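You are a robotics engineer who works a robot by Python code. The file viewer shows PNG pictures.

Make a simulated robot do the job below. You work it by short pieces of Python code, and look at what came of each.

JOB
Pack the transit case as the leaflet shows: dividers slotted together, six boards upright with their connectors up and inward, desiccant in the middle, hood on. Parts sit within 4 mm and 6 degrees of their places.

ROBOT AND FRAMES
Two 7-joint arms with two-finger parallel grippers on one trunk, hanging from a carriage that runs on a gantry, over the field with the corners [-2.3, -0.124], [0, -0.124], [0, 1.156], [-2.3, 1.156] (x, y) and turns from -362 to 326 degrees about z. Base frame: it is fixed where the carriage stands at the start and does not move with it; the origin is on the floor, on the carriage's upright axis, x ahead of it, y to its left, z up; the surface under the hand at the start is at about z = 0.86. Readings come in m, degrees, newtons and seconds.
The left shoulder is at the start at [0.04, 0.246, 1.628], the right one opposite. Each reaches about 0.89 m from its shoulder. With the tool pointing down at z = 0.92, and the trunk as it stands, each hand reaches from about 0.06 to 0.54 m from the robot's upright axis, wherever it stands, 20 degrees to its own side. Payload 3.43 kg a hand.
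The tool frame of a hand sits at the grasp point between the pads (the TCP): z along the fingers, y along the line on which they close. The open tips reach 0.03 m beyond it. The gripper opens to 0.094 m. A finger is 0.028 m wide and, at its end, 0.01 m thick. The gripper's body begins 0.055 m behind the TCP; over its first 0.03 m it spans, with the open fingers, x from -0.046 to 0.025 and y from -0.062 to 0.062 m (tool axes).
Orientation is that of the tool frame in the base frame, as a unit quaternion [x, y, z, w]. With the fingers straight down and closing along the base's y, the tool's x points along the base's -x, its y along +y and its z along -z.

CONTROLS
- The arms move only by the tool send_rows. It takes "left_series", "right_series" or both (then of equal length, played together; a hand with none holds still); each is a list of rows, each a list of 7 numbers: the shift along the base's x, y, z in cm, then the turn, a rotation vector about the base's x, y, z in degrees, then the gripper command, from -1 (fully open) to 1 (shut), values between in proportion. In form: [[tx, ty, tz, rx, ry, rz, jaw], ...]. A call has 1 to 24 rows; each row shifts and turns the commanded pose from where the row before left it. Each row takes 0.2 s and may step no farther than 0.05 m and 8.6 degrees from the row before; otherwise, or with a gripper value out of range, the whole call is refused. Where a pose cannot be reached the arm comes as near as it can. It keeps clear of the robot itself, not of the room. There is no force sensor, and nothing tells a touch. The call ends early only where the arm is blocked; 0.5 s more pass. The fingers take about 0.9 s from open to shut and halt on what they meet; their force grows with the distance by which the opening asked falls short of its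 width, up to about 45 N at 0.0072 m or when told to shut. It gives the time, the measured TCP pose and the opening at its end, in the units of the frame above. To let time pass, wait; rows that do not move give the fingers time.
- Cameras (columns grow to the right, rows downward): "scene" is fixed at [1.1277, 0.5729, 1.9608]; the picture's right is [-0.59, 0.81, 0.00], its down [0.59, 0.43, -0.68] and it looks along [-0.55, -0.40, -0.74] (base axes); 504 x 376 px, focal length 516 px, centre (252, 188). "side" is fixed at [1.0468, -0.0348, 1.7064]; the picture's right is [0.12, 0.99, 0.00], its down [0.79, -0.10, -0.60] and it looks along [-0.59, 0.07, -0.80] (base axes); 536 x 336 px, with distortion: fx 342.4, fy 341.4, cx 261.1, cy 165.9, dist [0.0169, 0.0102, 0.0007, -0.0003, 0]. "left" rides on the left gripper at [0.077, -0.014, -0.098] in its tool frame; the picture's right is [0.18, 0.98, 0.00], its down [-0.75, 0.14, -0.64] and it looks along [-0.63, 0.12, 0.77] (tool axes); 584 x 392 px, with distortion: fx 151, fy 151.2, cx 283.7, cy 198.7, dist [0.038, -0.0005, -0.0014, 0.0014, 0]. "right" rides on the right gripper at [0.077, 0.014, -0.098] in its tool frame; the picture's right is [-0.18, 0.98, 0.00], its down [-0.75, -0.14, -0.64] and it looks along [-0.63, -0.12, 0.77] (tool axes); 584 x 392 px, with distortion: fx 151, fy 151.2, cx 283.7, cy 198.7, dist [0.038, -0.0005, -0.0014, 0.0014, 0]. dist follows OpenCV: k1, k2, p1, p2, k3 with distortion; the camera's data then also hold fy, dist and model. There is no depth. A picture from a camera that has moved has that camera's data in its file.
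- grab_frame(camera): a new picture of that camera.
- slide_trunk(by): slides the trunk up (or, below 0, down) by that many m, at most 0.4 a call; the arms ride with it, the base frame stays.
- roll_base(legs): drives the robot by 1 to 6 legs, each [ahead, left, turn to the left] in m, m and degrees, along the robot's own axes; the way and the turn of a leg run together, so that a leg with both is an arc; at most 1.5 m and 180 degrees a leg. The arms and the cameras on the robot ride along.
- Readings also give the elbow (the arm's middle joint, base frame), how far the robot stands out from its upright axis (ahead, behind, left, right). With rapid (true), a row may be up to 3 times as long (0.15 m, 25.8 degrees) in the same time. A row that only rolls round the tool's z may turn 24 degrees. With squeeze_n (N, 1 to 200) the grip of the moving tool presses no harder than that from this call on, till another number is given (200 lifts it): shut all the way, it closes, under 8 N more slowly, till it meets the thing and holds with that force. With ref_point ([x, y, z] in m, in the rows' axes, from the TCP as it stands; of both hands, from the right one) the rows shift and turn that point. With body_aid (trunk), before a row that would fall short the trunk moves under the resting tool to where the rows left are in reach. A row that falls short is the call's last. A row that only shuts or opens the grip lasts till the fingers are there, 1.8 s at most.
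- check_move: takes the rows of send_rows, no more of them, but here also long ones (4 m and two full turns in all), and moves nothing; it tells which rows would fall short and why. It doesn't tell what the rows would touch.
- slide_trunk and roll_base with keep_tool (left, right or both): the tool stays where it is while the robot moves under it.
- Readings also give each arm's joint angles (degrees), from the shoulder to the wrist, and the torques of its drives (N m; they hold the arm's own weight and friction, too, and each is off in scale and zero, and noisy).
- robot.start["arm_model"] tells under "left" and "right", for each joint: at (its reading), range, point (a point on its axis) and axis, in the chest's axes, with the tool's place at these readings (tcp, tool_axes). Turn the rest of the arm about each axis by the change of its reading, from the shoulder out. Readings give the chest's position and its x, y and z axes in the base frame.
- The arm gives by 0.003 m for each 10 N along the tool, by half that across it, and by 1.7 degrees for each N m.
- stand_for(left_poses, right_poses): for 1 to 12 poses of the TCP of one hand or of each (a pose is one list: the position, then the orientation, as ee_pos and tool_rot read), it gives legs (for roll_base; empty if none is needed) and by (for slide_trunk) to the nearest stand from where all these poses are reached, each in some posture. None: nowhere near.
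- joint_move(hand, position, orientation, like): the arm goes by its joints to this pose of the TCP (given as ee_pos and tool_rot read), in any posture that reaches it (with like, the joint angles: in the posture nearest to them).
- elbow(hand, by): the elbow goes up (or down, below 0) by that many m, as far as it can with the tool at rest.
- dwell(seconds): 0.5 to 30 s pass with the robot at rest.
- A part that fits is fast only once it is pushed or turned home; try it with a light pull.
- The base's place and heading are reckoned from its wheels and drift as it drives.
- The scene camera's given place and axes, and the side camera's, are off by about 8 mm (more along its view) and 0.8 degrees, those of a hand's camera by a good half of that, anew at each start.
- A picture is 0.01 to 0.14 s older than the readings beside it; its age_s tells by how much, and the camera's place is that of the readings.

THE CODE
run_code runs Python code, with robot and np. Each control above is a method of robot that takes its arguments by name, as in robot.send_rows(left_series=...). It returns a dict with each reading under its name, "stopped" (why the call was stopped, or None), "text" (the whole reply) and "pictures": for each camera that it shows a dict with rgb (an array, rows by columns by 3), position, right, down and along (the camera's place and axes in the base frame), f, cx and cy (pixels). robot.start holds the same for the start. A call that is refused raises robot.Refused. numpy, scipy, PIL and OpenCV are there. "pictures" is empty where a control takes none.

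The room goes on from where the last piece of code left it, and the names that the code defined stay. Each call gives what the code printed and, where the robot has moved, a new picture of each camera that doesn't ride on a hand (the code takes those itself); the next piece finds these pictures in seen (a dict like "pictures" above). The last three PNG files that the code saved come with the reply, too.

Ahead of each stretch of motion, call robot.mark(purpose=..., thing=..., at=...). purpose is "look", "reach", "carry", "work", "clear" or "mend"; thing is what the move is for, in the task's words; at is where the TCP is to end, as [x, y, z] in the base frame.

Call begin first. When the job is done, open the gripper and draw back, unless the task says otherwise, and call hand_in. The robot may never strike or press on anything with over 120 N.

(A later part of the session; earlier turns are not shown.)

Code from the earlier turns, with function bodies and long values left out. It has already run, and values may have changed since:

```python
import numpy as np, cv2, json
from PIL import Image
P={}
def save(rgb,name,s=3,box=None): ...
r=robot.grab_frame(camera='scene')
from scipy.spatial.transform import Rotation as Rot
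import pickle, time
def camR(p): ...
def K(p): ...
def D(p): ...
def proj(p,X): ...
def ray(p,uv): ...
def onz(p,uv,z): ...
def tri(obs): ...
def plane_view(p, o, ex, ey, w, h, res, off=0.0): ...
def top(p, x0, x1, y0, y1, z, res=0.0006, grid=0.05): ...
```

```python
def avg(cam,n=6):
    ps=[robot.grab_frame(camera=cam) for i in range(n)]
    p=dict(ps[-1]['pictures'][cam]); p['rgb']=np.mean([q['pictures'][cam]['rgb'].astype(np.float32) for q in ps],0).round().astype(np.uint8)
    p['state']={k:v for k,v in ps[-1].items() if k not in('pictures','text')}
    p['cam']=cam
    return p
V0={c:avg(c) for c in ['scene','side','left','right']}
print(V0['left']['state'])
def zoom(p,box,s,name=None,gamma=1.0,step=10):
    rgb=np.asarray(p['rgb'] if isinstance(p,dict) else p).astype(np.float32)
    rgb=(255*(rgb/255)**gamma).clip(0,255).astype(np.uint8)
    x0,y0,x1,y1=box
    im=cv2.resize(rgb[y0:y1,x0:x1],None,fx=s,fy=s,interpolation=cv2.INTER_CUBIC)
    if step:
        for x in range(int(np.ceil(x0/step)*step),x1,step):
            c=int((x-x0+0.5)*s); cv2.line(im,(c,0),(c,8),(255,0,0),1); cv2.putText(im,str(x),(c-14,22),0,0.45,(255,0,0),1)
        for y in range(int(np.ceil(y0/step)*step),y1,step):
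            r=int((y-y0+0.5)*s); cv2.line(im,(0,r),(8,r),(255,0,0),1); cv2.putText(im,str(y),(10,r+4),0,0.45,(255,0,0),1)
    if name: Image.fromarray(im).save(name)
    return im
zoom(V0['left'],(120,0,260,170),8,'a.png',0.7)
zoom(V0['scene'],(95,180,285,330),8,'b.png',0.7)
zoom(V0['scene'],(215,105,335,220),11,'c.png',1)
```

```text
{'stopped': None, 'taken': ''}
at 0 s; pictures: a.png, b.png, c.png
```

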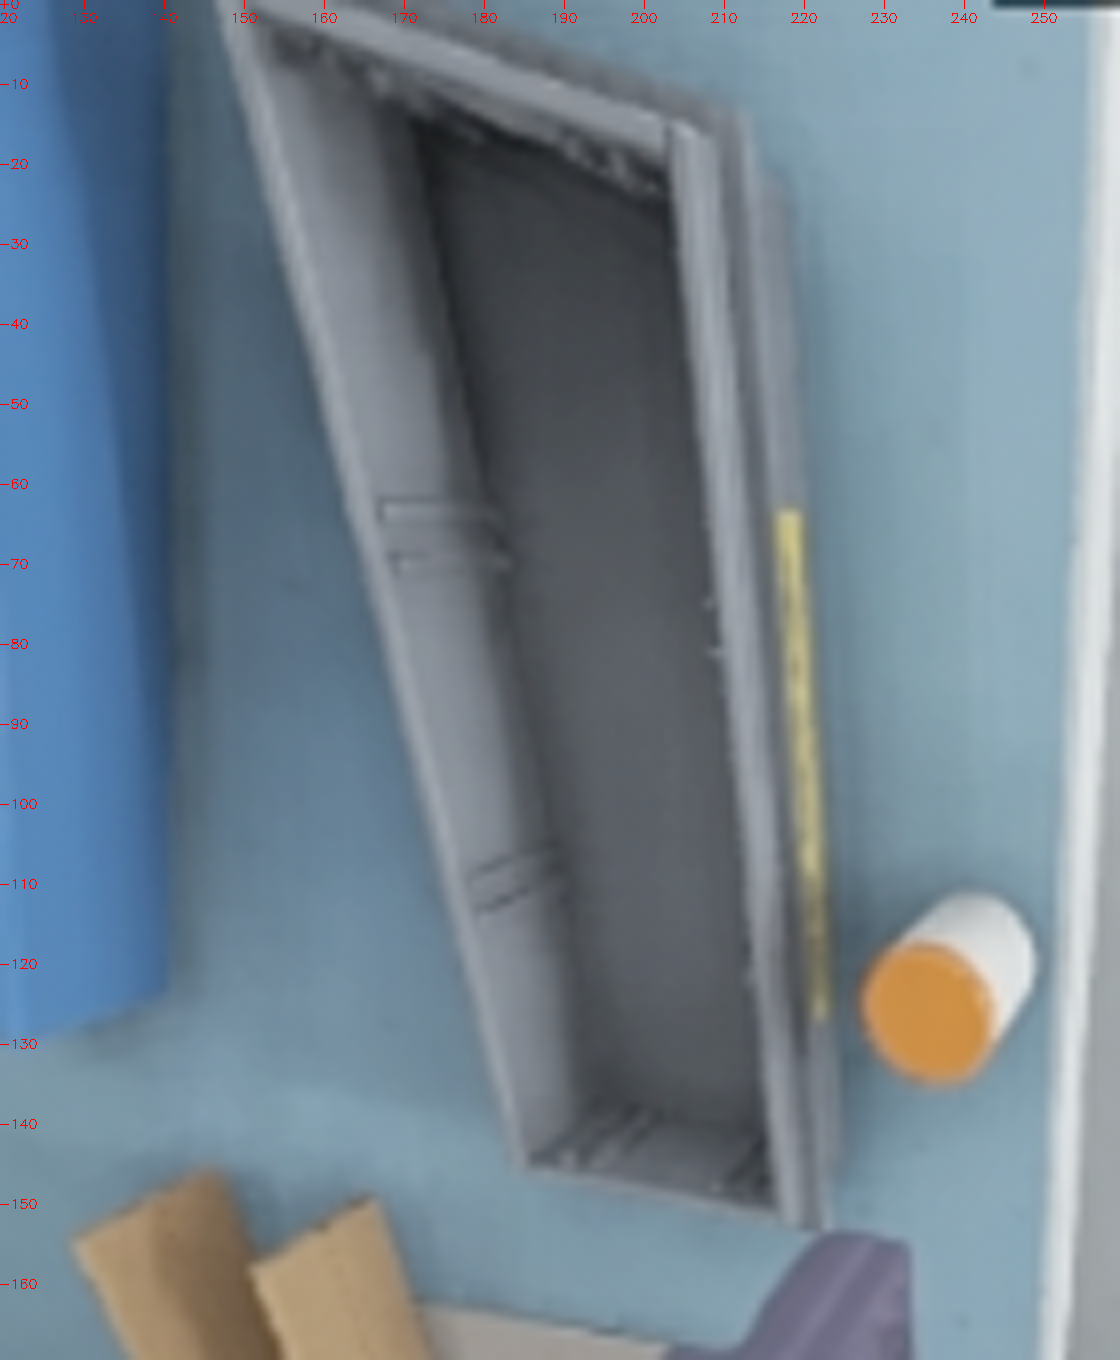

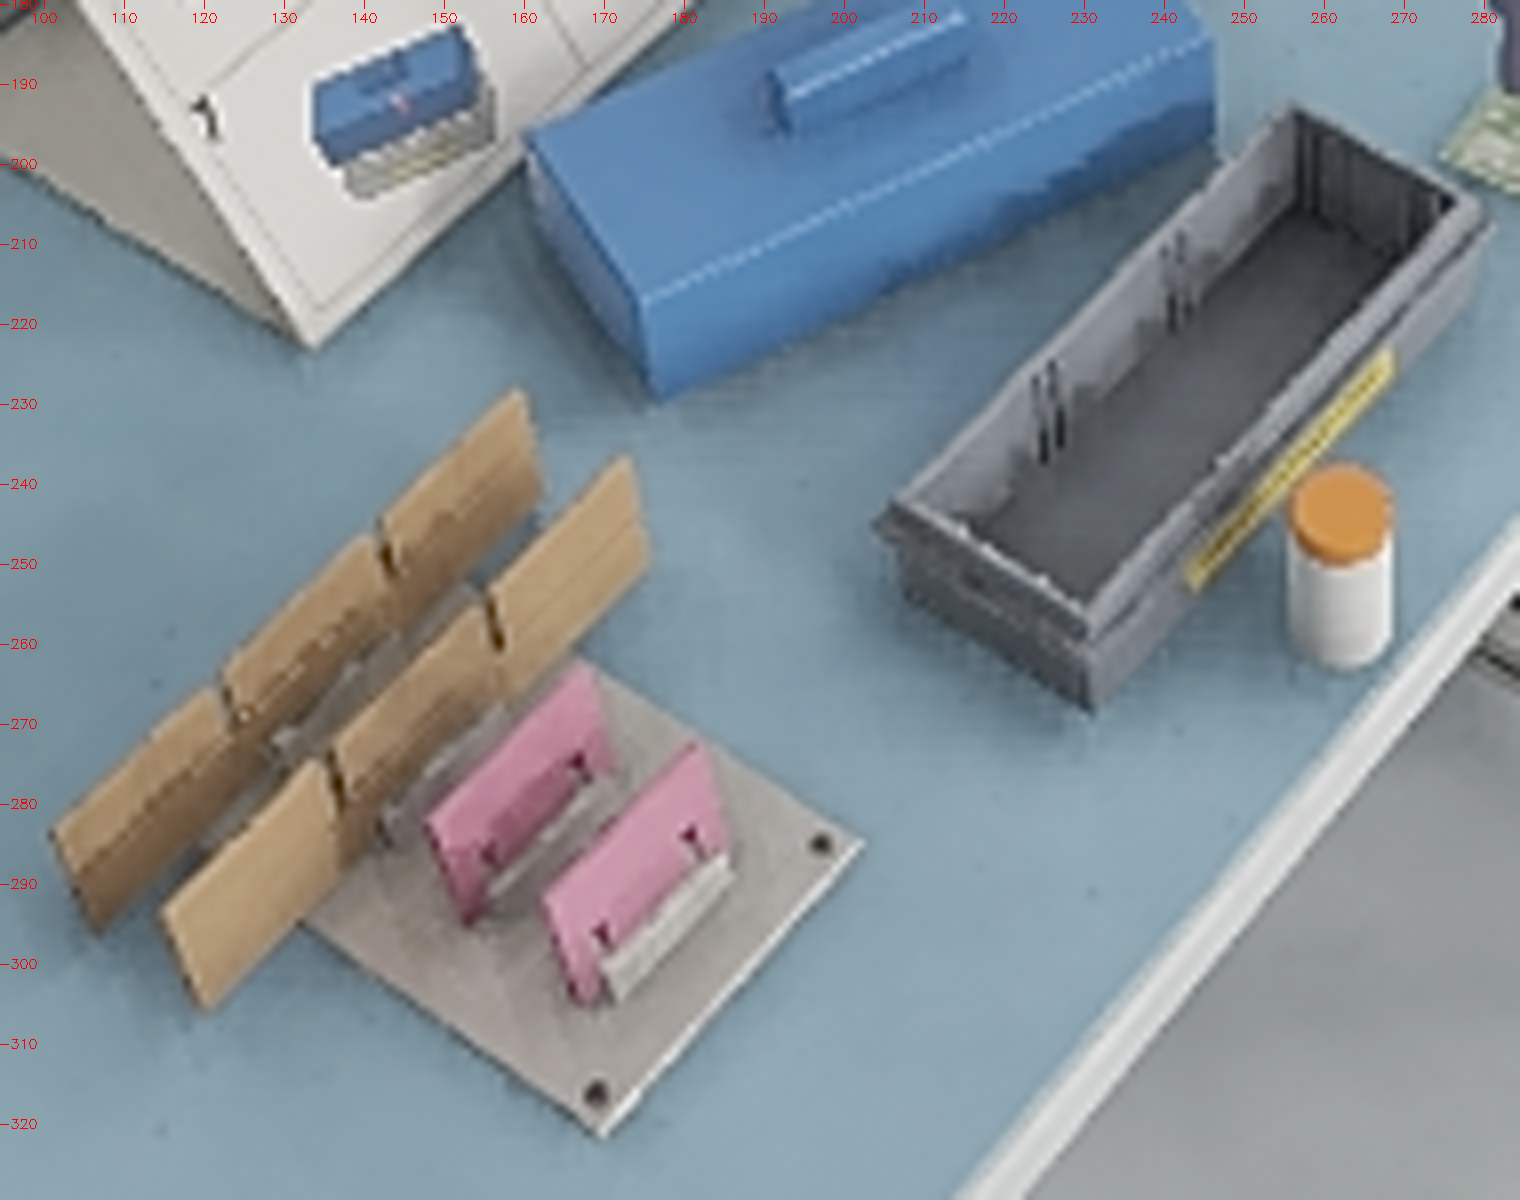

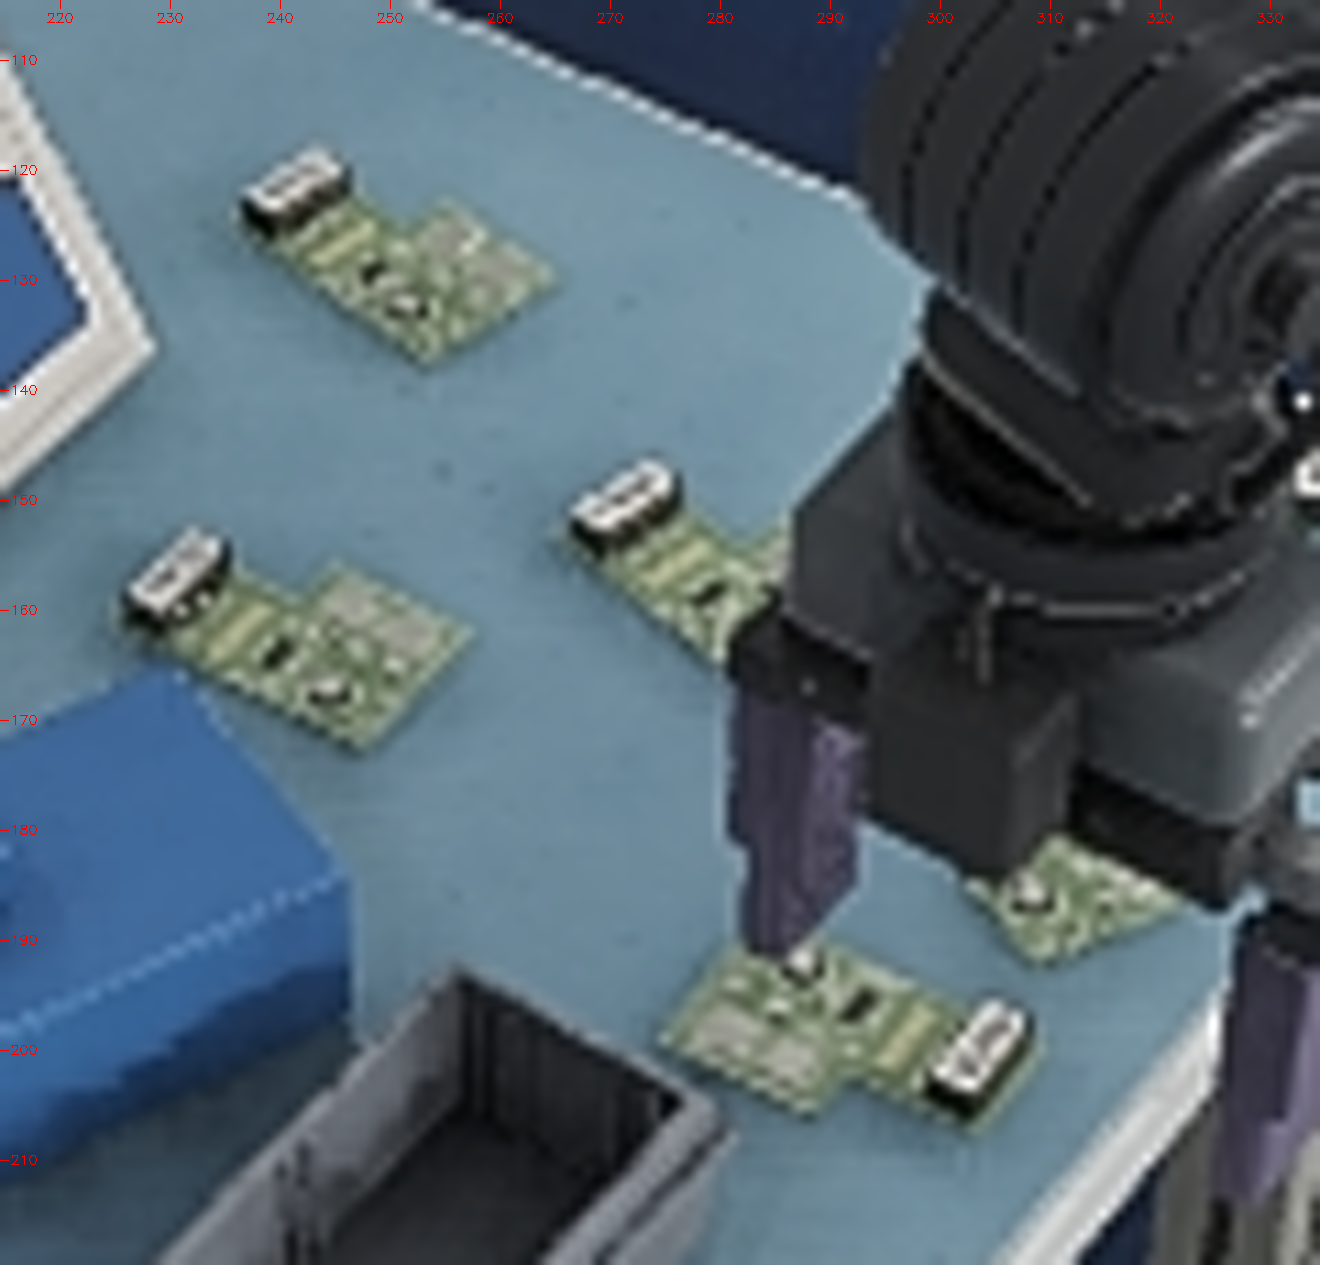

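```python
zoom(V0['side'],(170,125,320,310),7,'a.png',0.7)
zoom(V0['right'],(290,0,540,220),6,'b.png',0.7)
zoom(V0['side'],(170,70,300,150),11,'c.png',1)
AM=robot.start['arm_model']
def fk(hand,q,allp=False):
    m=AM[hand]; R=np.eye(3); t=np.zeros(3); pts=[];axs=[]
    for i in range(7):
        a=np.array(m['axis'][i]); a=a/np.linalg.norm(a); p=np.array(m['point'][i])
        pts.append(R@p+t); axs.append(R@a)
        Ri=Rot.from_rotvec(a*np.radians(q[i]-m['at'][i])).as_matrix()
        t=t+R@(p-Ri@p); R=R@Ri
    pos=R@np.array(m['tcp'])+t; Rt=R@np.array(m['tool_axes']).T
    if allp: return pos,Rt,np.array(pts),np.array(axs)
    return pos,Rt
for h in ['left','right']:
    print(fk(h,AM[h]['at'])); print(fk(h,[0,0,0,0,0,0,0],True))
```

```text
(array([ 0.4805,  0.2431, -0.4682]), array([[-1.e+00,  1.e-04,  1.e-04],
       [ 1.e-04,  1.e+00,  0.e+00],
       [-1.e-04,  0.e+00, -1.e+00]]))
(array([ 0.03997076,  0.24623905, -0.89004031]), array([[-9.99999994e-01,  7.93723334e-05,  1.61856954e-04],
       [ 7.93768808e-05,  1.00000000e+00,  2.80968566e-05],
       [-1.61854724e-04,  2.80997039e-05, -9.99999992e-01]]), array([[ 0.04      ,  0.1732    ,  0.        ],
       [ 0.04      ,  0.2462    ,  0.        ],
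       [ 0.04001774,  0.2461536 , -0.10166144],
       [ 0.07125111,  0.24618525, -0.33877518],
       [ 0.04000575,  0.24617497, -0.6218461 ],
       [ 0.03995875,  0.24623539, -0.70004031],
       [ 0.03996241,  0.24623526, -0.75504031]]), array([[ 0.00000000e+00, -1.00000000e+00,  0.00000000e+00],
       [ 1.00000000e+00,  0.00000000e+00,  9.28776128e-06],
       [-1.17288771e-04, -5.27490677e-05,  9.99999992e-01],
       [-1.16000670e-04, -9.99999991e-01, -6.91830465e-05],
       [ 9.99999991e-01, -1.15445565e-04,  7.06435427e-05],
       [-5.85343113e-05, -9.99999998e-01,  2.40425965e-06],
       [-1.61856953e-04, -2.80968565e-05,  9.99999987e-01]]))
(array([ 0.5154, -0.2239, -0.4433]), array([[-1.e+00,  2.e-04,  2.e-04],
       [ 2.e-04,  1.e+00, -1.e-04],
       [-2.e-04, -1.e-04, -1.e+00]]))
(array([ 0.03987677, -0.24619068, -0.88996432]), array([[-1.00000004e+00, -2.92812167e-05, -2.06591577e-05],
       [-2.92602961e-05,  1.00000002e+00, -4.44978022e-05],
       [ 2.06804600e-05, -4.45371973e-05, -1.00000002e+00]]), array([[ 0.04      , -0.1732    ,  0.        ],
       [ 0.04      , -0.2462    ,  0.        ],
       [ 0.04002334, -0.24619605, -0.10159458],
       [ 0.07125673, -0.24614968, -0.33874132],
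       [ 0.03991637, -0.24609947, -0.62173626],
       [ 0.03995012, -0.24611056, -0.69996432],
       [ 0.03990657, -0.24619816, -0.75496432]]), array([[ 0.00000000e+00, -1.00000000e+00,  0.00000000e+00],
       [-9.99999994e-01,  0.00000000e+00,  1.08032557e-04],
       [-1.10272635e-04,  1.03541284e-04, -9.99999989e-01],
       [ 9.24740436e-05, -9.99999991e-01, -9.95113802e-05],
       [-9.99999995e-01, -1.03892026e-04, -1.38949598e-05],
       [ 7.46819629e-05, -9.99999997e-01, -1.74461955e-05],
       [-2.06591572e-05, -4.44978011e-05, -9.99999999e-01]]))
at 0 s; pictures: a.png, b.png, c.png
```

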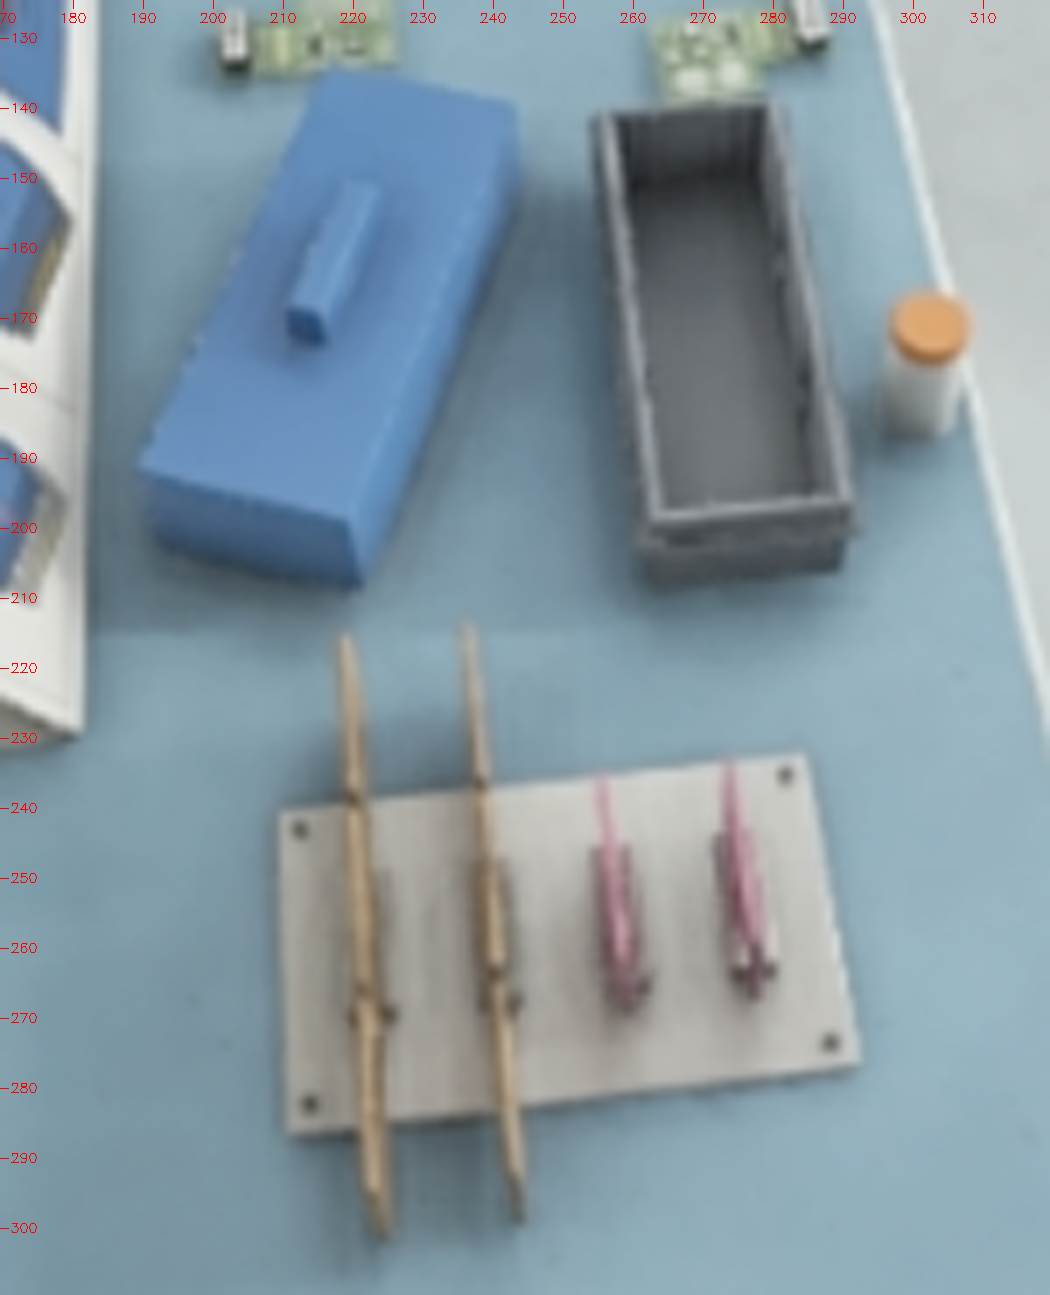

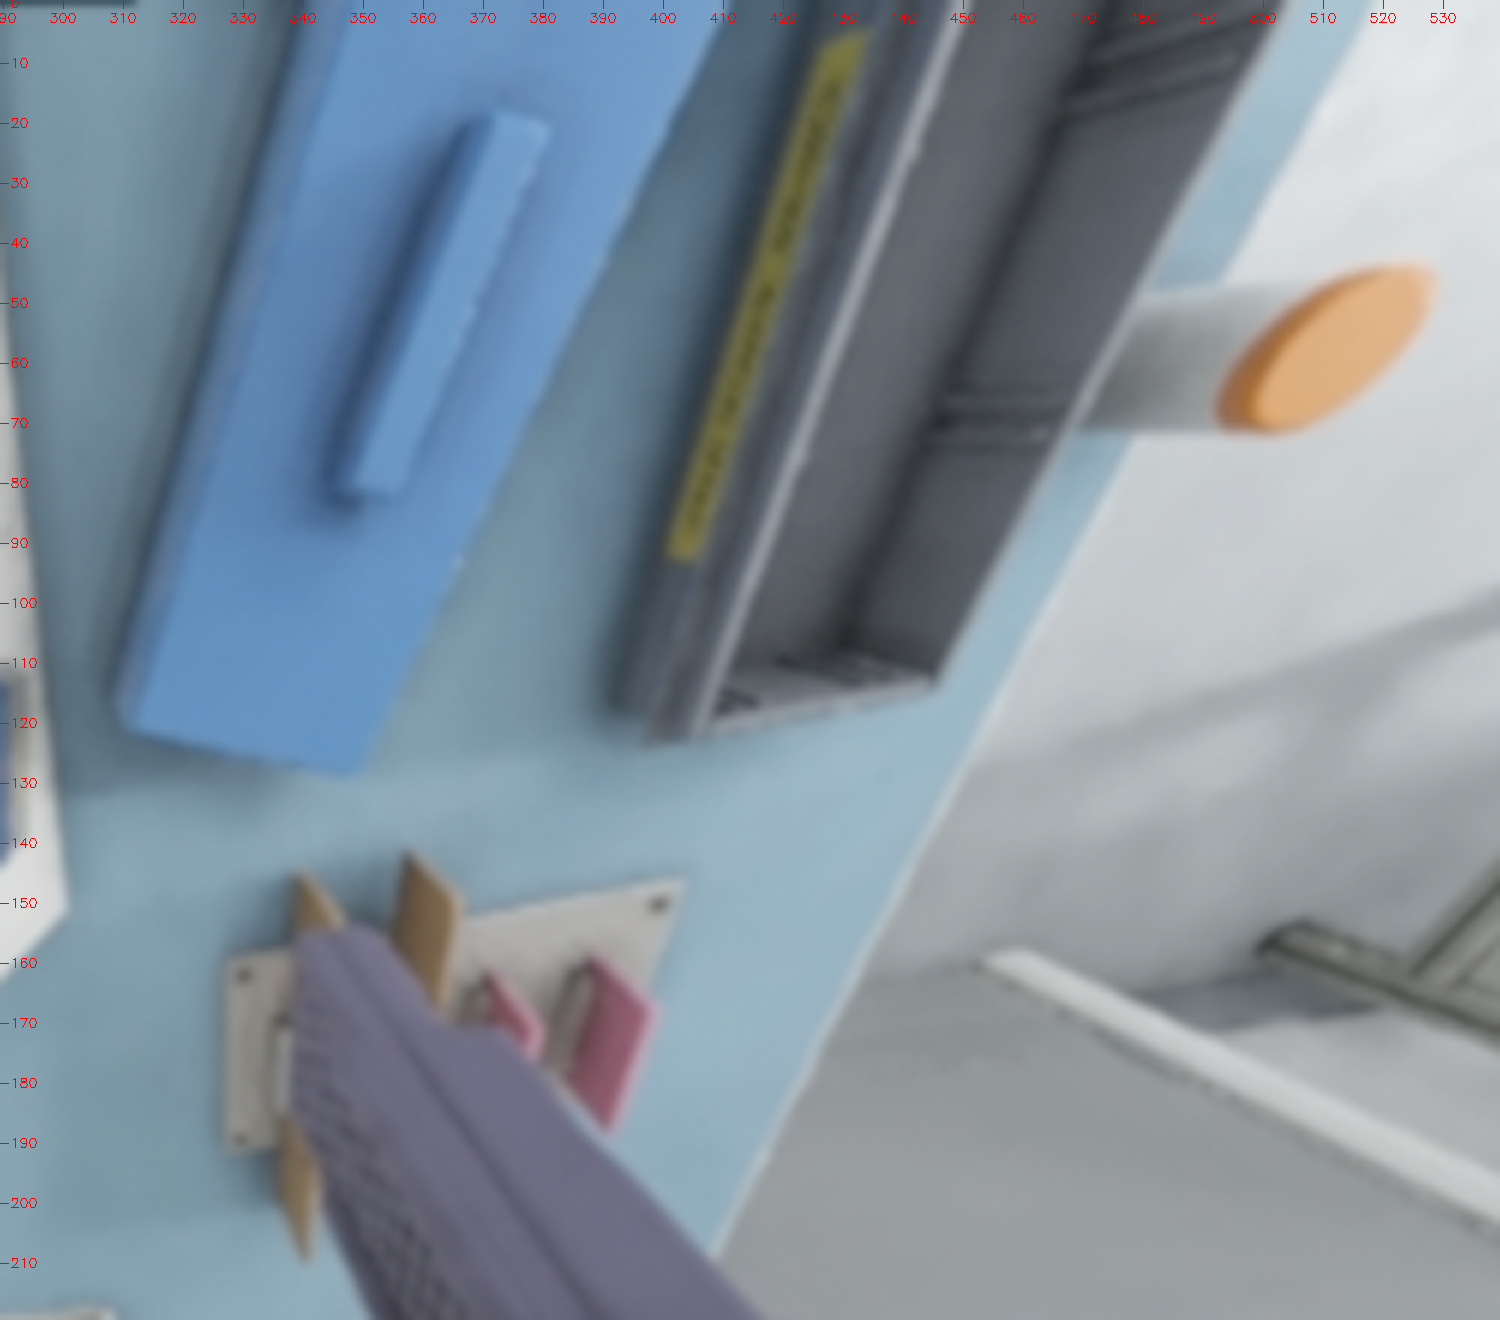

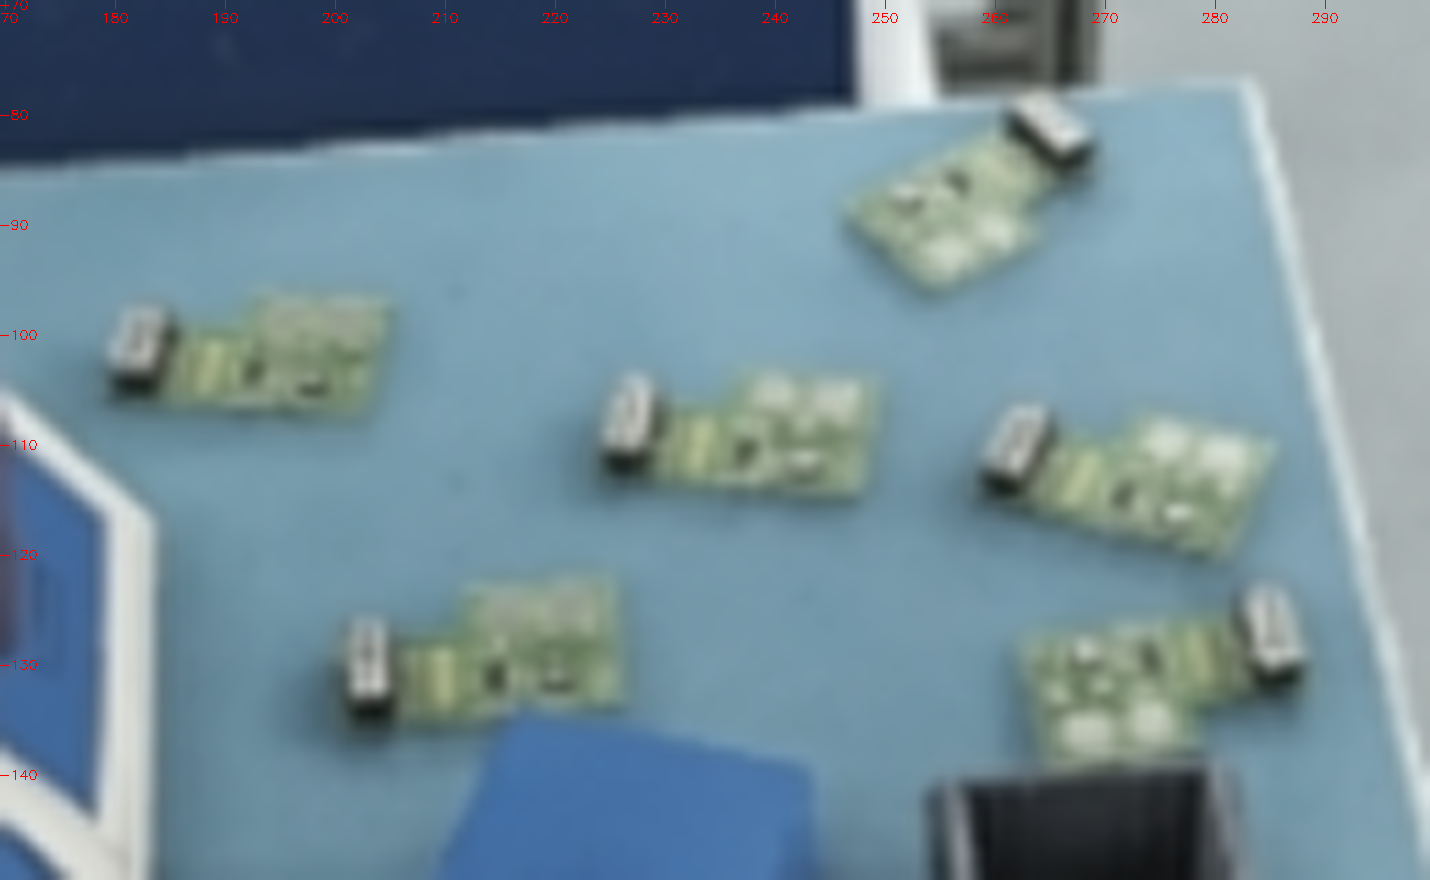

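```python
from scipy.optimize import least_squares
VIEWS={'s0':V0['scene'],'d0':V0['side'],'l0':V0['left'],'r0':V0['right']}
OBS=[]
def add(view,box,s,d):
    for k,(c,r) in d.items():
        OBS[:]=[o for o in OBS if not(o[0]==view and o[1]==k)]
        OBS.append((view,k,np.array([box[0]+c/s-0.5,box[1]+r/s-0.5])))
add('s0',(95,180),8,dict(scr_pp=(596,1092),scr_mp=(821,843),A_m=(519,390),A_p=(49,835),B_m=(628,455),B_p=(162,912),C_m=(585,661),C_p=(426,820),D_m=(699,741),D_p=(541,905),des=(1341,508),rim_mm=(1293,103),rim_mp=(1478,203),rim_pp=(1085,622),rim_pm=(893,497),hood_pm=(527,135),hood_pp=(645,302),hood_mp=(1215,33),leaf_p=(315,350)))
add('d0',(170,125),7,dict(scr_pp=(830,1043),scr_mp=(785,775),scr_mm=(300,830),scr_pm=(309,1104),A_m=(346,635),A_p=(374,1190),B_m=(468,622),B_p=(514,1172),C_m=(601,775),D_m=(729,760),des=(930,322),rim_mm=(607,112),rim_mp=(774,102),rim_pp=(849,503),rim_pm=(652,519),hood_pm=(138,467),hood_pp=(350,519),hood_mp=(516,104),hood_mm=(318,68),leaf_p=(85,735)))
add('r0',(290,0),6,dict(scr_mp=(658,905),scr_mm=(243,974),scr_pm=(240,1140),hood_pm=(128,727),hood_pp=(358,778),des=(1345,348),rim_pp=(941,690),rim_pm=(692,735),leaf_p=(68,912),D_m=(657,1012),D_p=(610,1135)))
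add('l0',(120,0),8,dict(des=(927,1014),rim_mp=(708,130),rim_pm=(513,1165),rim_pp=(803,1225),A_m=(72,1242),B_m=(250,1270)))
add('s0',(215,105),11,dict(b1_a=(430,372),b1_b=(560,272),b3_a=(362,755),b3_b=(476,630),b5_b=(658,1040),leaf_m=(157,345),hood_mm=(170,672),b4_a=(1043,970)))
add('d0',(170,70),11,dict(b1_a=(368,420),b1_b=(395,297),b3_a=(626,708),b3_b=(615,574),leaf_m=(155,520),b4_a=(1228,562)))
CAL={c:np.zeros(6) for c in ['scene','side','left','right']}
def corr(p,c=None):
    c=CAL[p['cam']] if c is None else c
    R=camR(p); q=dict(p)
    q['position']=p['position']+R.T@c[:3]
    R2=Rot.from_rotvec(c[3:6]).as_matrix()@R
    q['right'],q['down'],q['along']=R2
    return q
def ba(verbose=True):
    names=sorted({k for v,k,_ in OBS if sum(o[1]==k for o in OBS)>1})
    X0=np.array([tri([(corr(VIEWS[v]),uv) for v,kk,uv in OBS if kk==k])[0] for k in names])
    cams=list(CAL)
    def res(x):
        cal={c:x[6*i:6*i+6] for i,c in enumerate(cams)}; X=x[24:].reshape(-1,3); out=[]
        for v in VIEWS:
            o=[(names.index(k),uv) for vv,k,uv in OBS if vv==v and k in names]
            if not o: continue
            p=corr(VIEWS[v],cal[VIEWS[v]['cam']])
            out.append(((proj(p,X[[i for i,_ in o]])-np.array([u for _,u in o]))/0.4).ravel())
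        for c in cams:
            s=1 if c in('scene','side') else 0.55
            out.append(cal[c][:3]/(0.006*s)); out.append(cal[c][3:]/(np.radians(0.55)*s))
        return np.concatenate(out)
    r=least_squares(res,np.r_[np.concatenate([CAL[c] for c in cams]),X0.ravel()],loss='soft_l1')
    for i,c in enumerate(cams): CAL[c]=r.x[6*i:6*i+6]
    PT=dict(zip(names,r.x[24:].reshape(-1,3)))
    if verbose:
        for c in cams: print(c,np.round(CAL[c][:3]*1000,1),np.round(np.degrees(CAL[c][3:]),2))
        for k in names: print(k,np.round(PT[k],4),[(v,np.round(proj(corr(VIEWS[v]),PT[k])-uv,1).tolist()) for v,kk,uv in OBS if kk==k])
    return PT
PT=ba()
```

```text
scene [ 1.   0.6 -0. ] [ 0.31 -0.01 -0.47]
side [-0.9  2.6 -1.1] [ 0.   -0.05  0.17]
left [-0.9  1.6 -4.1] [-0.05 -0.05  0.24]
right [ 1.  -2.6  2. ] [ 0.02  0.2  -0.05]
A_m [ 0.616  -0.0901  0.9274] [('s0', [-0.0, -0.0]), ('d0', [0.0, 0.0]), ('l0', [0.0, -0.0])]
A_p [ 0.815  -0.0906  0.9264] [('s0', [0.1, -0.2]), ('d0', [0.0, 0.2])]
B_m [ 0.6152 -0.0457  0.9271] [('s0', [-0.2, -0.1]), ('d0', [-0.1, -0.2]), ('l0', [0.2, -0.0])]
B_p [ 0.8139 -0.0463  0.9247] [('s0', [0.0, -0.0]), ('d0', [0.0, 0.0])]
C_m [ 0.6812 -0.0038  0.9273] [('s0', [-0.1, 0.3]), ('d0', [-0.1, -0.4])]
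D_m [0.6816 0.0417 0.9265] [('s0', [-0.1, 0.0]), ('d0', [-0.0, -0.0]), ('r0', [0.0, -0.0])]
D_p [0.7487 0.0407 0.9246] [('s0', [0.2, -0.0]), ('r0', [-0.1, 0.1])]
b1_a [ 0.1531 -0.1293  0.8702] [('s0', [0.0, -0.0]), ('d0', [0.0, 0.0])]
b1_b [ 0.1037 -0.1189  0.8774] [('s0', [-0.0, 0.1]), ('d0', [-0.0, -0.1])]
b3_a [ 0.2868 -0.0556  0.8711] [('s0', [0.0, -0.1]), ('d0', [0.0, 0.1])]
b3_b [ 0.2345 -0.0556  0.8752] [('s0', [-0.0, 0.0]), ('d0', [-0.0, -0.0])]
b4_a [0.2466 0.1318 0.87  ] [('s0', [-0.0, 0.0]), ('d0', [-0.0, -0.0])]
des [0.5039 0.1483 0.9315] [('s0', [-0.0, -0.5]), ('d0', [-0.0, -0.2]), ('r0', [-0.1, 0.1]), ('l0', [0.7, -0.0])]
hood_mm [ 0.3233 -0.09    0.913 ] [('d0', [0.1, 0.3]), ('s0', [0.1, -0.3])]
hood_mp [ 0.3599 -0.0052  0.9209] [('s0', [-0.0, 0.1]), ('d0', [-0.0, -0.1])]
hood_pm [ 0.5292 -0.1677  0.9189] [('s0', [0.1, -0.3]), ('d0', [-0.2, 0.5]), ('r0', [0.2, -0.1])]
hood_pp [ 0.5622 -0.0867  0.9201] [('s0', [-0.2, -0.0]), ('d0', [0.1, 0.1]), ('r0', [0.1, -0.1])]
leaf_m [ 0.1952 -0.1947  0.8764] [('s0', [-0.0, 0.2]), ('d0', [-0.1, -0.2])]
leaf_p [ 0.6144 -0.1951  0.8689] [('s0', [0.1, 0.0]), ('d0', [-0.0, -0.0]), ('r0', [-0.0, 0.0])]
rim_mm [0.3682 0.0337 0.9187] [('s0', [0.0, -0.1]), ('d0', [0.0, 0.1])]
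rim_mp [0.3687 0.1089 0.9166] [('s0', [-0.1, 0.3]), ('d0', [0.6, -0.1]), ('l0', [-0.1, -0.1])]
rim_pm [0.5732 0.0276 0.9162] [('s0', [0.4, 0.0]), ('d0', [-0.1, -0.0]), ('r0', [-0.1, 0.0]), ('l0', [-0.0, 0.1])]
rim_pp [0.5758 0.1042 0.9153] [('s0', [0.1, 0.1]), ('d0', [0.0, 0.4]), ('r0', [0.1, -0.2]), ('l0', [-0.7, 0.1])]
scr_mm [ 0.6624 -0.115   0.8671] [('d0', [0.1, -0.0]), ('r0', [-0.1, 0.0])]
scr_mp [0.6633 0.067  0.8695] [('s0', [-0.0, 0.1]), ('d0', [-0.2, 0.0]), ('r0', [0.2, -0.0])]
scr_pm [ 0.7647 -0.1156  0.8668] [('d0', [0.0, -0.0]), ('r0', [-0.1, 0.0])]
scr_pp [0.7659 0.0674 0.8693] [('s0', [-0.1, 0.1]), ('d0', [-0.0, -0.1])]
at 0 s; pictures: none, as the robot has not moved
```

```python
def rodr(a,t):
    x,y,z=a; c=np.cos(t); s=np.sin(t); C=1-c
    return np.array([[c+x*x*C,x*y*C-z*s,x*z*C+y*s],[y*x*C+z*s,c+y*y*C,y*z*C-x*s],[z*x*C-y*s,z*y*C+x*s,c+z*z*C]])
KM={}
for h in ['left','right']:
    p0,R0,pts,axs=fk(h,[0]*7,True); KM[h]=(p0,R0,pts,axs/np.linalg.norm(axs,axis=1,keepdims=True),np.array(AM[h]['range']))
def fk2(h,q):
    p0,R0,pts,axs,_=KM[h]; R=np.eye(3); t=np.zeros(3); PP=np.empty((7,3)); AA=np.empty((7,3))
    for i in range(7):
        PP[i]=R@pts[i]+t; AA[i]=R@axs[i]
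        Ri=rodr(axs[i],q[i]*np.pi/180); t=t+R@(pts[i]-Ri@pts[i]); R=R@Ri
    return R@p0+t,R@R0,PP,AA
def rv(R):
    v=np.array([R[2,1]-R[1,2],R[0,2]-R[2,0],R[1,0]-R[0,1]])/2; s=np.linalg.norm(v); c=(np.trace(R)-1)/2
    if s<1e-9: return v if c>0 else Rot.from_matrix(R).as_rotvec()
    return v/s*np.arctan2(s,c)
def Rz(d): return rodr((0,0,1),np.radians(d))
def Rx(d): return rodr((1,0,0),np.radians(d))
def Ry(d): return rodr((0,1,0),np.radians(d))
RD=np.diag([-1.,1,-1])
def tochest(st,p,R): 
    Rb=Rz(st[2]); return Rb.T@(np.asarray(p)-np.array([st[0],st[1],st[3]])),Rb.T@R
def ik(h,p,R,q0,it=60,null=0.3):
    lim=KM[h][4]; q=np.array(q0,float); mid=lim.mean(1); half=(lim[:,1]-lim[:,0])/2
    for k in range(it):
        pp,RR,PP,AA=fk2(h,q)
        e=np.r_[p-pp,0.3*rv(R@RR.T)]
        J=np.r_[np.cross(AA,pp-PP).T,0.3*AA.T]
        Ji=J.T@np.linalg.inv(J@J.T+1e-4*np.eye(6))
        dq=Ji@e
        if null and k<it-8:
            u=(q-mid)/half; g=-np.sign(u)*np.abs(u)**5
            dq=dq+(np.eye(7)-Ji@J)@g*null
        m=np.abs(dq).max()
        if m>0.4: dq*=0.4/m
        q=np.clip(q+np.degrees(dq),lim[:,0],lim[:,1])
    pp,RR,PP,AA=fk2(h,q); e=np.linalg.norm(np.r_[p-pp,0.3*rv(R@RR.T)])
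    return q,e,np.min(np.minimum(q-lim[:,0],lim[:,1]-q))
SEEDS=[[10,0,0,90,0,-100,0],[30,40,-40,90,20,-60,0],[30,40,40,90,-20,-60,0],[40,70,80,80,0,0,90],[40,70,-80,80,0,0,-90]]
def best(h,st,p,R,seeds=SEEDS):
    pc,Rc=tochest(st,p,R); b=None
    for s in seeds:
        q,e,m=ik(h,pc,Rc,s,35)
        sc=m if e<1e-3 else -e*1000
        if b is None or sc>b[0]: b=(sc,q)
    return b
t0=time.time()
for h,sts in [('left',[(0,0,-20,1.35),(0,-0.05,-20,1.35),(0,0,-30,1.35),(0,0,-30,1.25),(0,0.1,-45,1.3)]),('right',[(0,0,0,1.3),(0,0.1,20,1.35),(0,0.1,30,1.35),(0,0.15,30,1.4)])]:
    for st in sts:
        out=[]
        for p,R in [((0.715,-0.09,0.945),RD),((0.715,-0.09,1.05),RD),((0.715,0.04,0.945),RD),((0.47,0.05,0.94),RD),((0.435,0.068,0.94),Rz(90)@RD),((0.435,0.068,0.94),Rz(-90)@RD),((0.444,-0.087,0.95),Rz(-21)@RD)]:
            sc,q=best(h,st,p,R,SEEDS[:2]); out.append(round(sc))
        print(h,st,out)
print(time.time()-t0)
print(robot.stand_for(left_poses=[[0.715,-0.09,0.945,0,1,0,0],[0.715,-0.09,1.05,0,1,0,0],[0.47,0.05,0.94,0,1,0,0]]))
print(robot.stand_for(right_poses=[[0.715,0.04,0.945,0,1,0,0],[0.715,0.04,1.05,0,1,0,0],[0.47,0.09,0.94,0,1,0,0]]))
```

```text
left (0, 0, -20, 1.35) [14, 15, 19, 1, -3, 1, 1]
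left (0, -0.05, -20, 1.35) [20, 9, 17, 1, -2, 1, 0]
left (0, 0, -30, 1.35) [20, 5, 13, 0, -1, 1, -2]
left (0, 0, -30, 1.25) [6, -34, -4, -114, -122, -120, -108]
left (0, 0.1, -45, 1.3) [10, -14, 3, -53, -56, -51, -50]
right (0, 0, 0, 1.3) [-10, 11, -50, 0, -5, -13, -43]
right (0, 0.1, 20, 1.35) [15, 1, 18, 1, 1, -3, -9]
right (0, 0.1, 30, 1.35) [10, -22, 12, 0, 1, -3, -6]
right (0, 0.15, 30, 1.4) [18, 3, 19, 9, 10, 8, 7]
1.9736943244934082
{'stopped': None, 'text': 'legs: [[0.0, 0.0, -60.0]]\nby: -0.3', 'legs': [[0.0, 0.0, -60.0]], 'by': -0.3, 'pictures': {}}
{'stopped': None, 'text': 'legs: [[0.0, 0.0, 60.0]]\nby: -0.3', 'legs': [[0.0, 0.0, 60.0]], 'by': -0.3, 'pictures': {}}
at 0 s; pictures: scene, side
```

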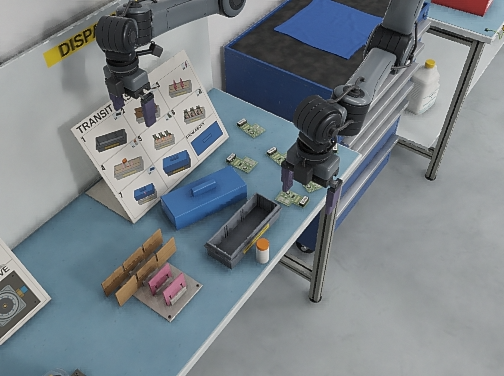

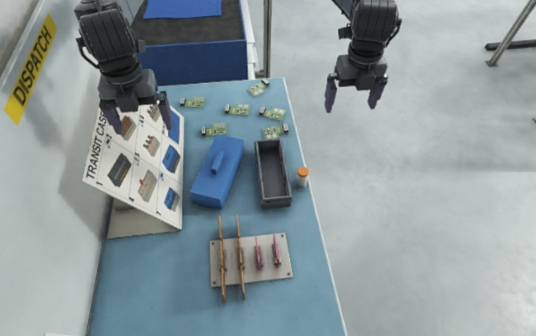

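```python
poses=[((0.715,-0.09,0.945),RD),((0.715,-0.09,1.02),RD),((0.715,0.04,0.945),RD),((0.47,0.05,0.94),RD),((0.47,0.09,1.02),RD),((0.435,0.068,0.94),Rz(90)@RD),((0.435,0.068,1.01),Rz(90)@RD)]
def scan(h,poses,xs,ys,hs,zs,top=8):
    out=[]
    for x in xs:
      for y in ys:
        for hd in hs:
          for z in zs:
            st=(x,y,hd,z); r=[]
            for p,R in poses:
                sc,q=best(h,st,p,R,SEEDS[1:3]); r.append(round(sc))
                if sc<0: break
            if min(r)>=0: out.append((min(r),sum(r),st,r))
    out.sort(reverse=True)
    for o in out[:top]: print(h,o)
    return out
t0=time.time()
o=scan('left',poses,[0],[-0.1,0,0.1],[-15,-25,-35,-50],[1.38,1.43,1.48,1.53],14)
o=scan('right',poses,[0],[0,0.1,0.2],[15,25,35,50],[1.38,1.43,1.48,1.53],10)
print(time.time()-t0)
```

```text
left (11, 131, (0, 0, -50, 1.48), [30, 17, 26, 19, 11, 16, 12])
left (10, 162, (0, -0.1, -35, 1.53), [29, 28, 40, 19, 17, 10, 19])
left (10, 149, (0, 0.1, -50, 1.48), [33, 24, 29, 21, 10, 22, 10])
left (10, 143, (0, -0.1, -35, 1.48), [33, 20, 30, 20, 10, 19, 11])
left (9, 144, (0, -0.1, -25, 1.48), [21, 26, 35, 21, 9, 22, 10])
left (9, 143, (0, 0, -35, 1.48), [24, 25, 32, 21, 9, 22, 10])
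left (7, 108, (0, -0.1, -50, 1.48), [27, 15, 26, 12, 9, 7, 12])
left (6, 156, (0, 0, -50, 1.53), [37, 26, 35, 15, 17, 6, 20])
left (2, 86, (0, 0, -50, 1.43), [21, 10, 18, 15, 2, 16, 4])
left (2, 79, (0, -0.1, -50, 1.43), [19, 7, 18, 14, 2, 15, 4])
left (1, 102, (0, -0.1, -25, 1.43), [28, 18, 26, 14, 1, 13, 2])
left (1, 99, (0, 0, -35, 1.43), [29, 17, 23, 14, 1, 13, 2])
left (1, 93, (0, 0.1, -50, 1.43), [28, 15, 20, 14, 1, 13, 2])
left (1, 90, (0, -0.1, -35, 1.43), [24, 12, 21, 15, 1, 14, 3])
right (17, 175, (0, 0, 50, 1.53), [35, 22, 37, 20, 17, 27, 17])
right (16, 185, (0, 0.1, 35, 1.53), [40, 25, 37, 23, 17, 27, 16])
right (12, 147, (0, 0.2, 25, 1.53), [12, 32, 20, 24, 17, 27, 15])
right (9, 171, (0, 0.2, 35, 1.53), [36, 27, 40, 19, 17, 23, 9])
right (9, 152, (0, 0.2, 25, 1.48), [37, 22, 35, 22, 9, 16, 11])
right (9, 148, (0, 0.1, 25, 1.48), [35, 21, 32, 21, 9, 20, 10])
right (9, 142, (0, 0, 35, 1.48), [30, 18, 32, 22, 9, 21, 10])
right (9, 136, (0, 0.1, 35, 1.48), [30, 17, 31, 21, 9, 17, 11])
right (9, 131, (0, 0.2, 35, 1.48), [32, 18, 30, 20, 9, 10, 12])
right (9, 126, (0, 0, 50, 1.48), [26, 14, 28, 21, 9, 17, 11])
11.041809797286987
at 0 s; pictures: none, as the robot has not moved
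```

```python
ZT=0.865
def toolR(u,n,a,side=1):
    u=np.array(u,float); n=np.array(n,float); u/=np.linalg.norm(u); a=np.radians(a)
    z=-(n*np.cos(a)+u*np.sin(a)); x=side*(n*np.sin(a)-u*np.cos(a)); return np.c_[x,np.cross(z,x),z]
BD={1:((0.122,-0.198),(-0.15,-0.99,0)),2:((0.175,-0.045),(-0.15,-0.99,0)),3:((0.27,-0.128),(0,-1,0)),4:((0.2,0.075),(-0.42,-0.9,0)),5:((0.285,0.14),(-0.05,1,0)),6:((0.045,0.105),(-0.55,0.83,0))}
def pickpose(b,a,side=1):
    c,u=BD[b]; R=toolR(u,(0,0,1),a,side); return np.array([c[0],c[1],ZT+0.01])-0.025*R[:,2],R
def placepose(lane,x,a,side=1,dz=0):
    n=np.array([0,-lane,0.]); R=toolR((0,0,1),n,a,side); return np.array([x,0.068+lane*0.029,ZT+0.08+dz])+0.01*n-0.025*R[:,2],R
def envclear(h,st,q):
    pp,RR,PP,AA=fk2(h,q); Rb=Rz(st[2]); o=np.array([st[0],st[1],st[3]])
    ch=[PP[1],PP[3],PP[4],PP[5]]; pts=np.concatenate([np.linspace(ch[i],ch[i+1],5) for i in range(3)])@Rb.T+o
    d=np.minimum(pts[:,1]+0.385,pts[:,2]-ZT-0.03)
    dl=(pts[:,1]+0.195)*0.866+(pts[:,2]-ZT)*0.5
    dl=np.sqrt(np.maximum(dl,0)**2+np.maximum(0.195-pts[:,0],0)**2)
    return min(d.min(),dl.min())-0.055
def best2(h,st,p,R,seeds):
    pc,Rc=tochest(st,p,R); b=(-1e3,None)
    for s in seeds:
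        q,e,m=ik(h,pc,Rc,s,30)
        sc=min(m,1000*envclear(h,st,q)) if e<1e-3 else -e*1000
        if sc>b[0]: b=(sc,q)
        if sc>20: break
    return b
S2=[[20,30,0,90,0,-60,0],[30,50,60,80,0,-30,90],[30,50,-60,80,0,-30,-90],[0,20,0,80,0,0,90],[0,20,0,80,0,0,-90]]
t0=time.time()
stands=[(x,y,hd,z) for x in [0,-0.15] for y in [-0.1,0.1,0.3] for hd in [-50,-25,0,25,50] for z in [1.45,1.58]]
plist=[('p1',pickpose(1,28)),('p3',pickpose(3,25)),('p2',pickpose(2,50)),('p4',pickpose(4,50)),('p5',pickpose(5,50)),('p6',pickpose(6,50)),('m-25',placepose(-1,0.47,25)),('m-50',placepose(-1,0.47,50)),('m+25',placepose(1,0.47,25)),('m+50',placepose(1,0.47,50))]
print([n for n,_ in plist])
for h in ['left','right']:
    for st in stands:
        r=[round(best2(h,st,p,R,S2)[0]) for n,(p,R) in plist]
        if sum(v>5 for v in r)>=5: print(h,st,r)
print(time.time()-t0)
```

```text
['p1', 'p3', 'p2', 'p4', 'p5', 'p6', 'm-25', 'm-50', 'm+25', 'm+50']
left (0, -0.1, -50, 1.45) [-3, 8, 2, -25, 23, 7, 23, 36, -6, -2]
left (0, -0.1, -50, 1.58) [21, 25, 9, 14, 23, 21, 29, 23, 9, 15]
left (0, -0.1, -25, 1.58) [13, 25, 10, 12, 33, 23, 31, 23, 15, 14]
left (0, -0.1, 0, 1.58) [2, 12, 12, 15, 25, 24, 17, 41, -37, 17]
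left (0, -0.1, 25, 1.45) [5, 7, -40, 3, 17, 12, 22, 28, -206, 6]
left (0, 0.1, -50, 1.58) [-91, 14, -21, 9, 36, 16, 34, 32, 9, 5]
left (0, 0.1, -25, 1.58) [-229, -96, -155, 11, 29, 22, 27, 28, -58, 14]
left (-0.15, -0.1, -50, 1.45) [0, 8, 2, 3, 24, 10, 26, 21, 12, 3]
left (-0.15, -0.1, -50, 1.58) [22, 27, 11, 20, 29, 22, -13, 36, 17, 24]
left (-0.15, -0.1, -25, 1.45) [2, 7, -60, 0, 29, 25, 29, 24, 13, 6]
left (-0.15, -0.1, -25, 1.58) [16, 24, 18, 20, 23, 29, -35, 21, -54, 21]
left (-0.15, -0.1, 0, 1.45) [8, 11, -21, 4, 25, 20, -17, 27, -54, 13]
left (-0.15, 0.1, -50, 1.45) [8, 8, -45, -58, 40, 12, 28, 25, 14, -7]
left (-0.15, 0.1, -50, 1.58) [-38, -6, -18, 15, 47, 21, 29, 23, -59, 21]
left (-0.15, 0.1, -25, 1.45) [-208, -59, 1, -31, 33, 12, 31, 36, -53, 15]
right (0, 0.1, -25, 1.45) [7, 8, 1, 17, -104, 1, -300, -181, 16, 16]
right (0, 0.1, 0, 1.58) [-19, 12, 15, 27, -146, 2, -104, -26, 20, 24]
right (0, 0.1, 25, 1.58) [6, 2, 11, 30, -12, 4, -28, 17, 25, 25]
right (0, 0.1, 50, 1.45) [-9, 22, 12, 15, 1, -91, -55, 3, 26, 24]
right (0, 0.1, 50, 1.58) [-4, 27, 22, 24, 19, 9, 16, 6, 31, 29]
right (0, 0.3, -25, 1.45) [2, 9, 9, 17, 1, 9, -43, 13, 19, 28]
right (0, 0.3, -25, 1.58) [23, 24, 22, 23, -34, 13, -134, -40, -82, -23]
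right (0, 0.3, 0, 1.45) [2, 6, 13, 18, -39, 6, -36, 1, 20, 22]
right (0, 0.3, 0, 1.58) [23, 27, 22, 27, 19, 9, -17, 23, -9, 42]
right (0, 0.3, 25, 1.45) [19, 18, 22, 25, -52, 0, -59, 1, 30, 28]
right (0, 0.3, 25, 1.58) [24, 24, 22, 33, 12, 10, 13, 18, 33, 22]
right (0, 0.3, 50, 1.45) [7, 20, 8, 12, 3, -47, -5, 5, 13, 42]
right (0, 0.3, 50, 1.58) [-16, 27, 16, 20, 14, 14, 10, 22, 33, 21]
right (-0.15, 0.1, 25, 1.45) [2, 8, 4, 9, 3, -74, -22, 14, 33, 22]
right (-0.15, 0.1, 25, 1.58) [9, 13, 18, 40, -56, 13, -100, -32, -24, 24]
right (-0.15, 0.1, 50, 1.45) [2, 27, 21, 32, -19, -87, 20, 0, 28, 25]
right (-0.15, 0.1, 50, 1.58) [9, 27, 22, 36, 20, 9, -30, 25, 27, 22]
right (-0.15, 0.3, -25, 1.45) [11, 22, 21, 30, -70, 6, -194, -134, -119, -76]
right (-0.15, 0.3, 0, 1.45) [4, 12, 17, 29, 5, 5, -39, 20, -27, 24]
right (-0.15, 0.3, 0, 1.58) [30, 26, 22, 36, -30, 17, -110, -57, -106, -52]
right (-0.15, 0.3, 25, 1.45) [28, 18, 22, 37, -13, 2, 14, 8, 34, 25]
right (-0.15, 0.3, 25, 1.58) [26, 27, 22, 45, 22, 13, -40, 25, -50, 24]
right (-0.15, 0.3, 50, 1.45) [8, 27, 9, 19, 1, -8, 12, 8, 27, 54]
right (-0.15, 0.3, 50, 1.58) [11, 23, 17, 28, 20, 15, 19, 26, -47, 31]
86.8801600933075
at 0 s; pictures: none, as the robot has not moved
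```

```python
zoom(V0['scene'],(0,0,504,200),3,'a.png',0.8,20)
zoom(V0['side'],(0,0,330,200),4.5,'b.png',0.8,20)
```

```text
at 0 s; pictures: a.png, b.png
```

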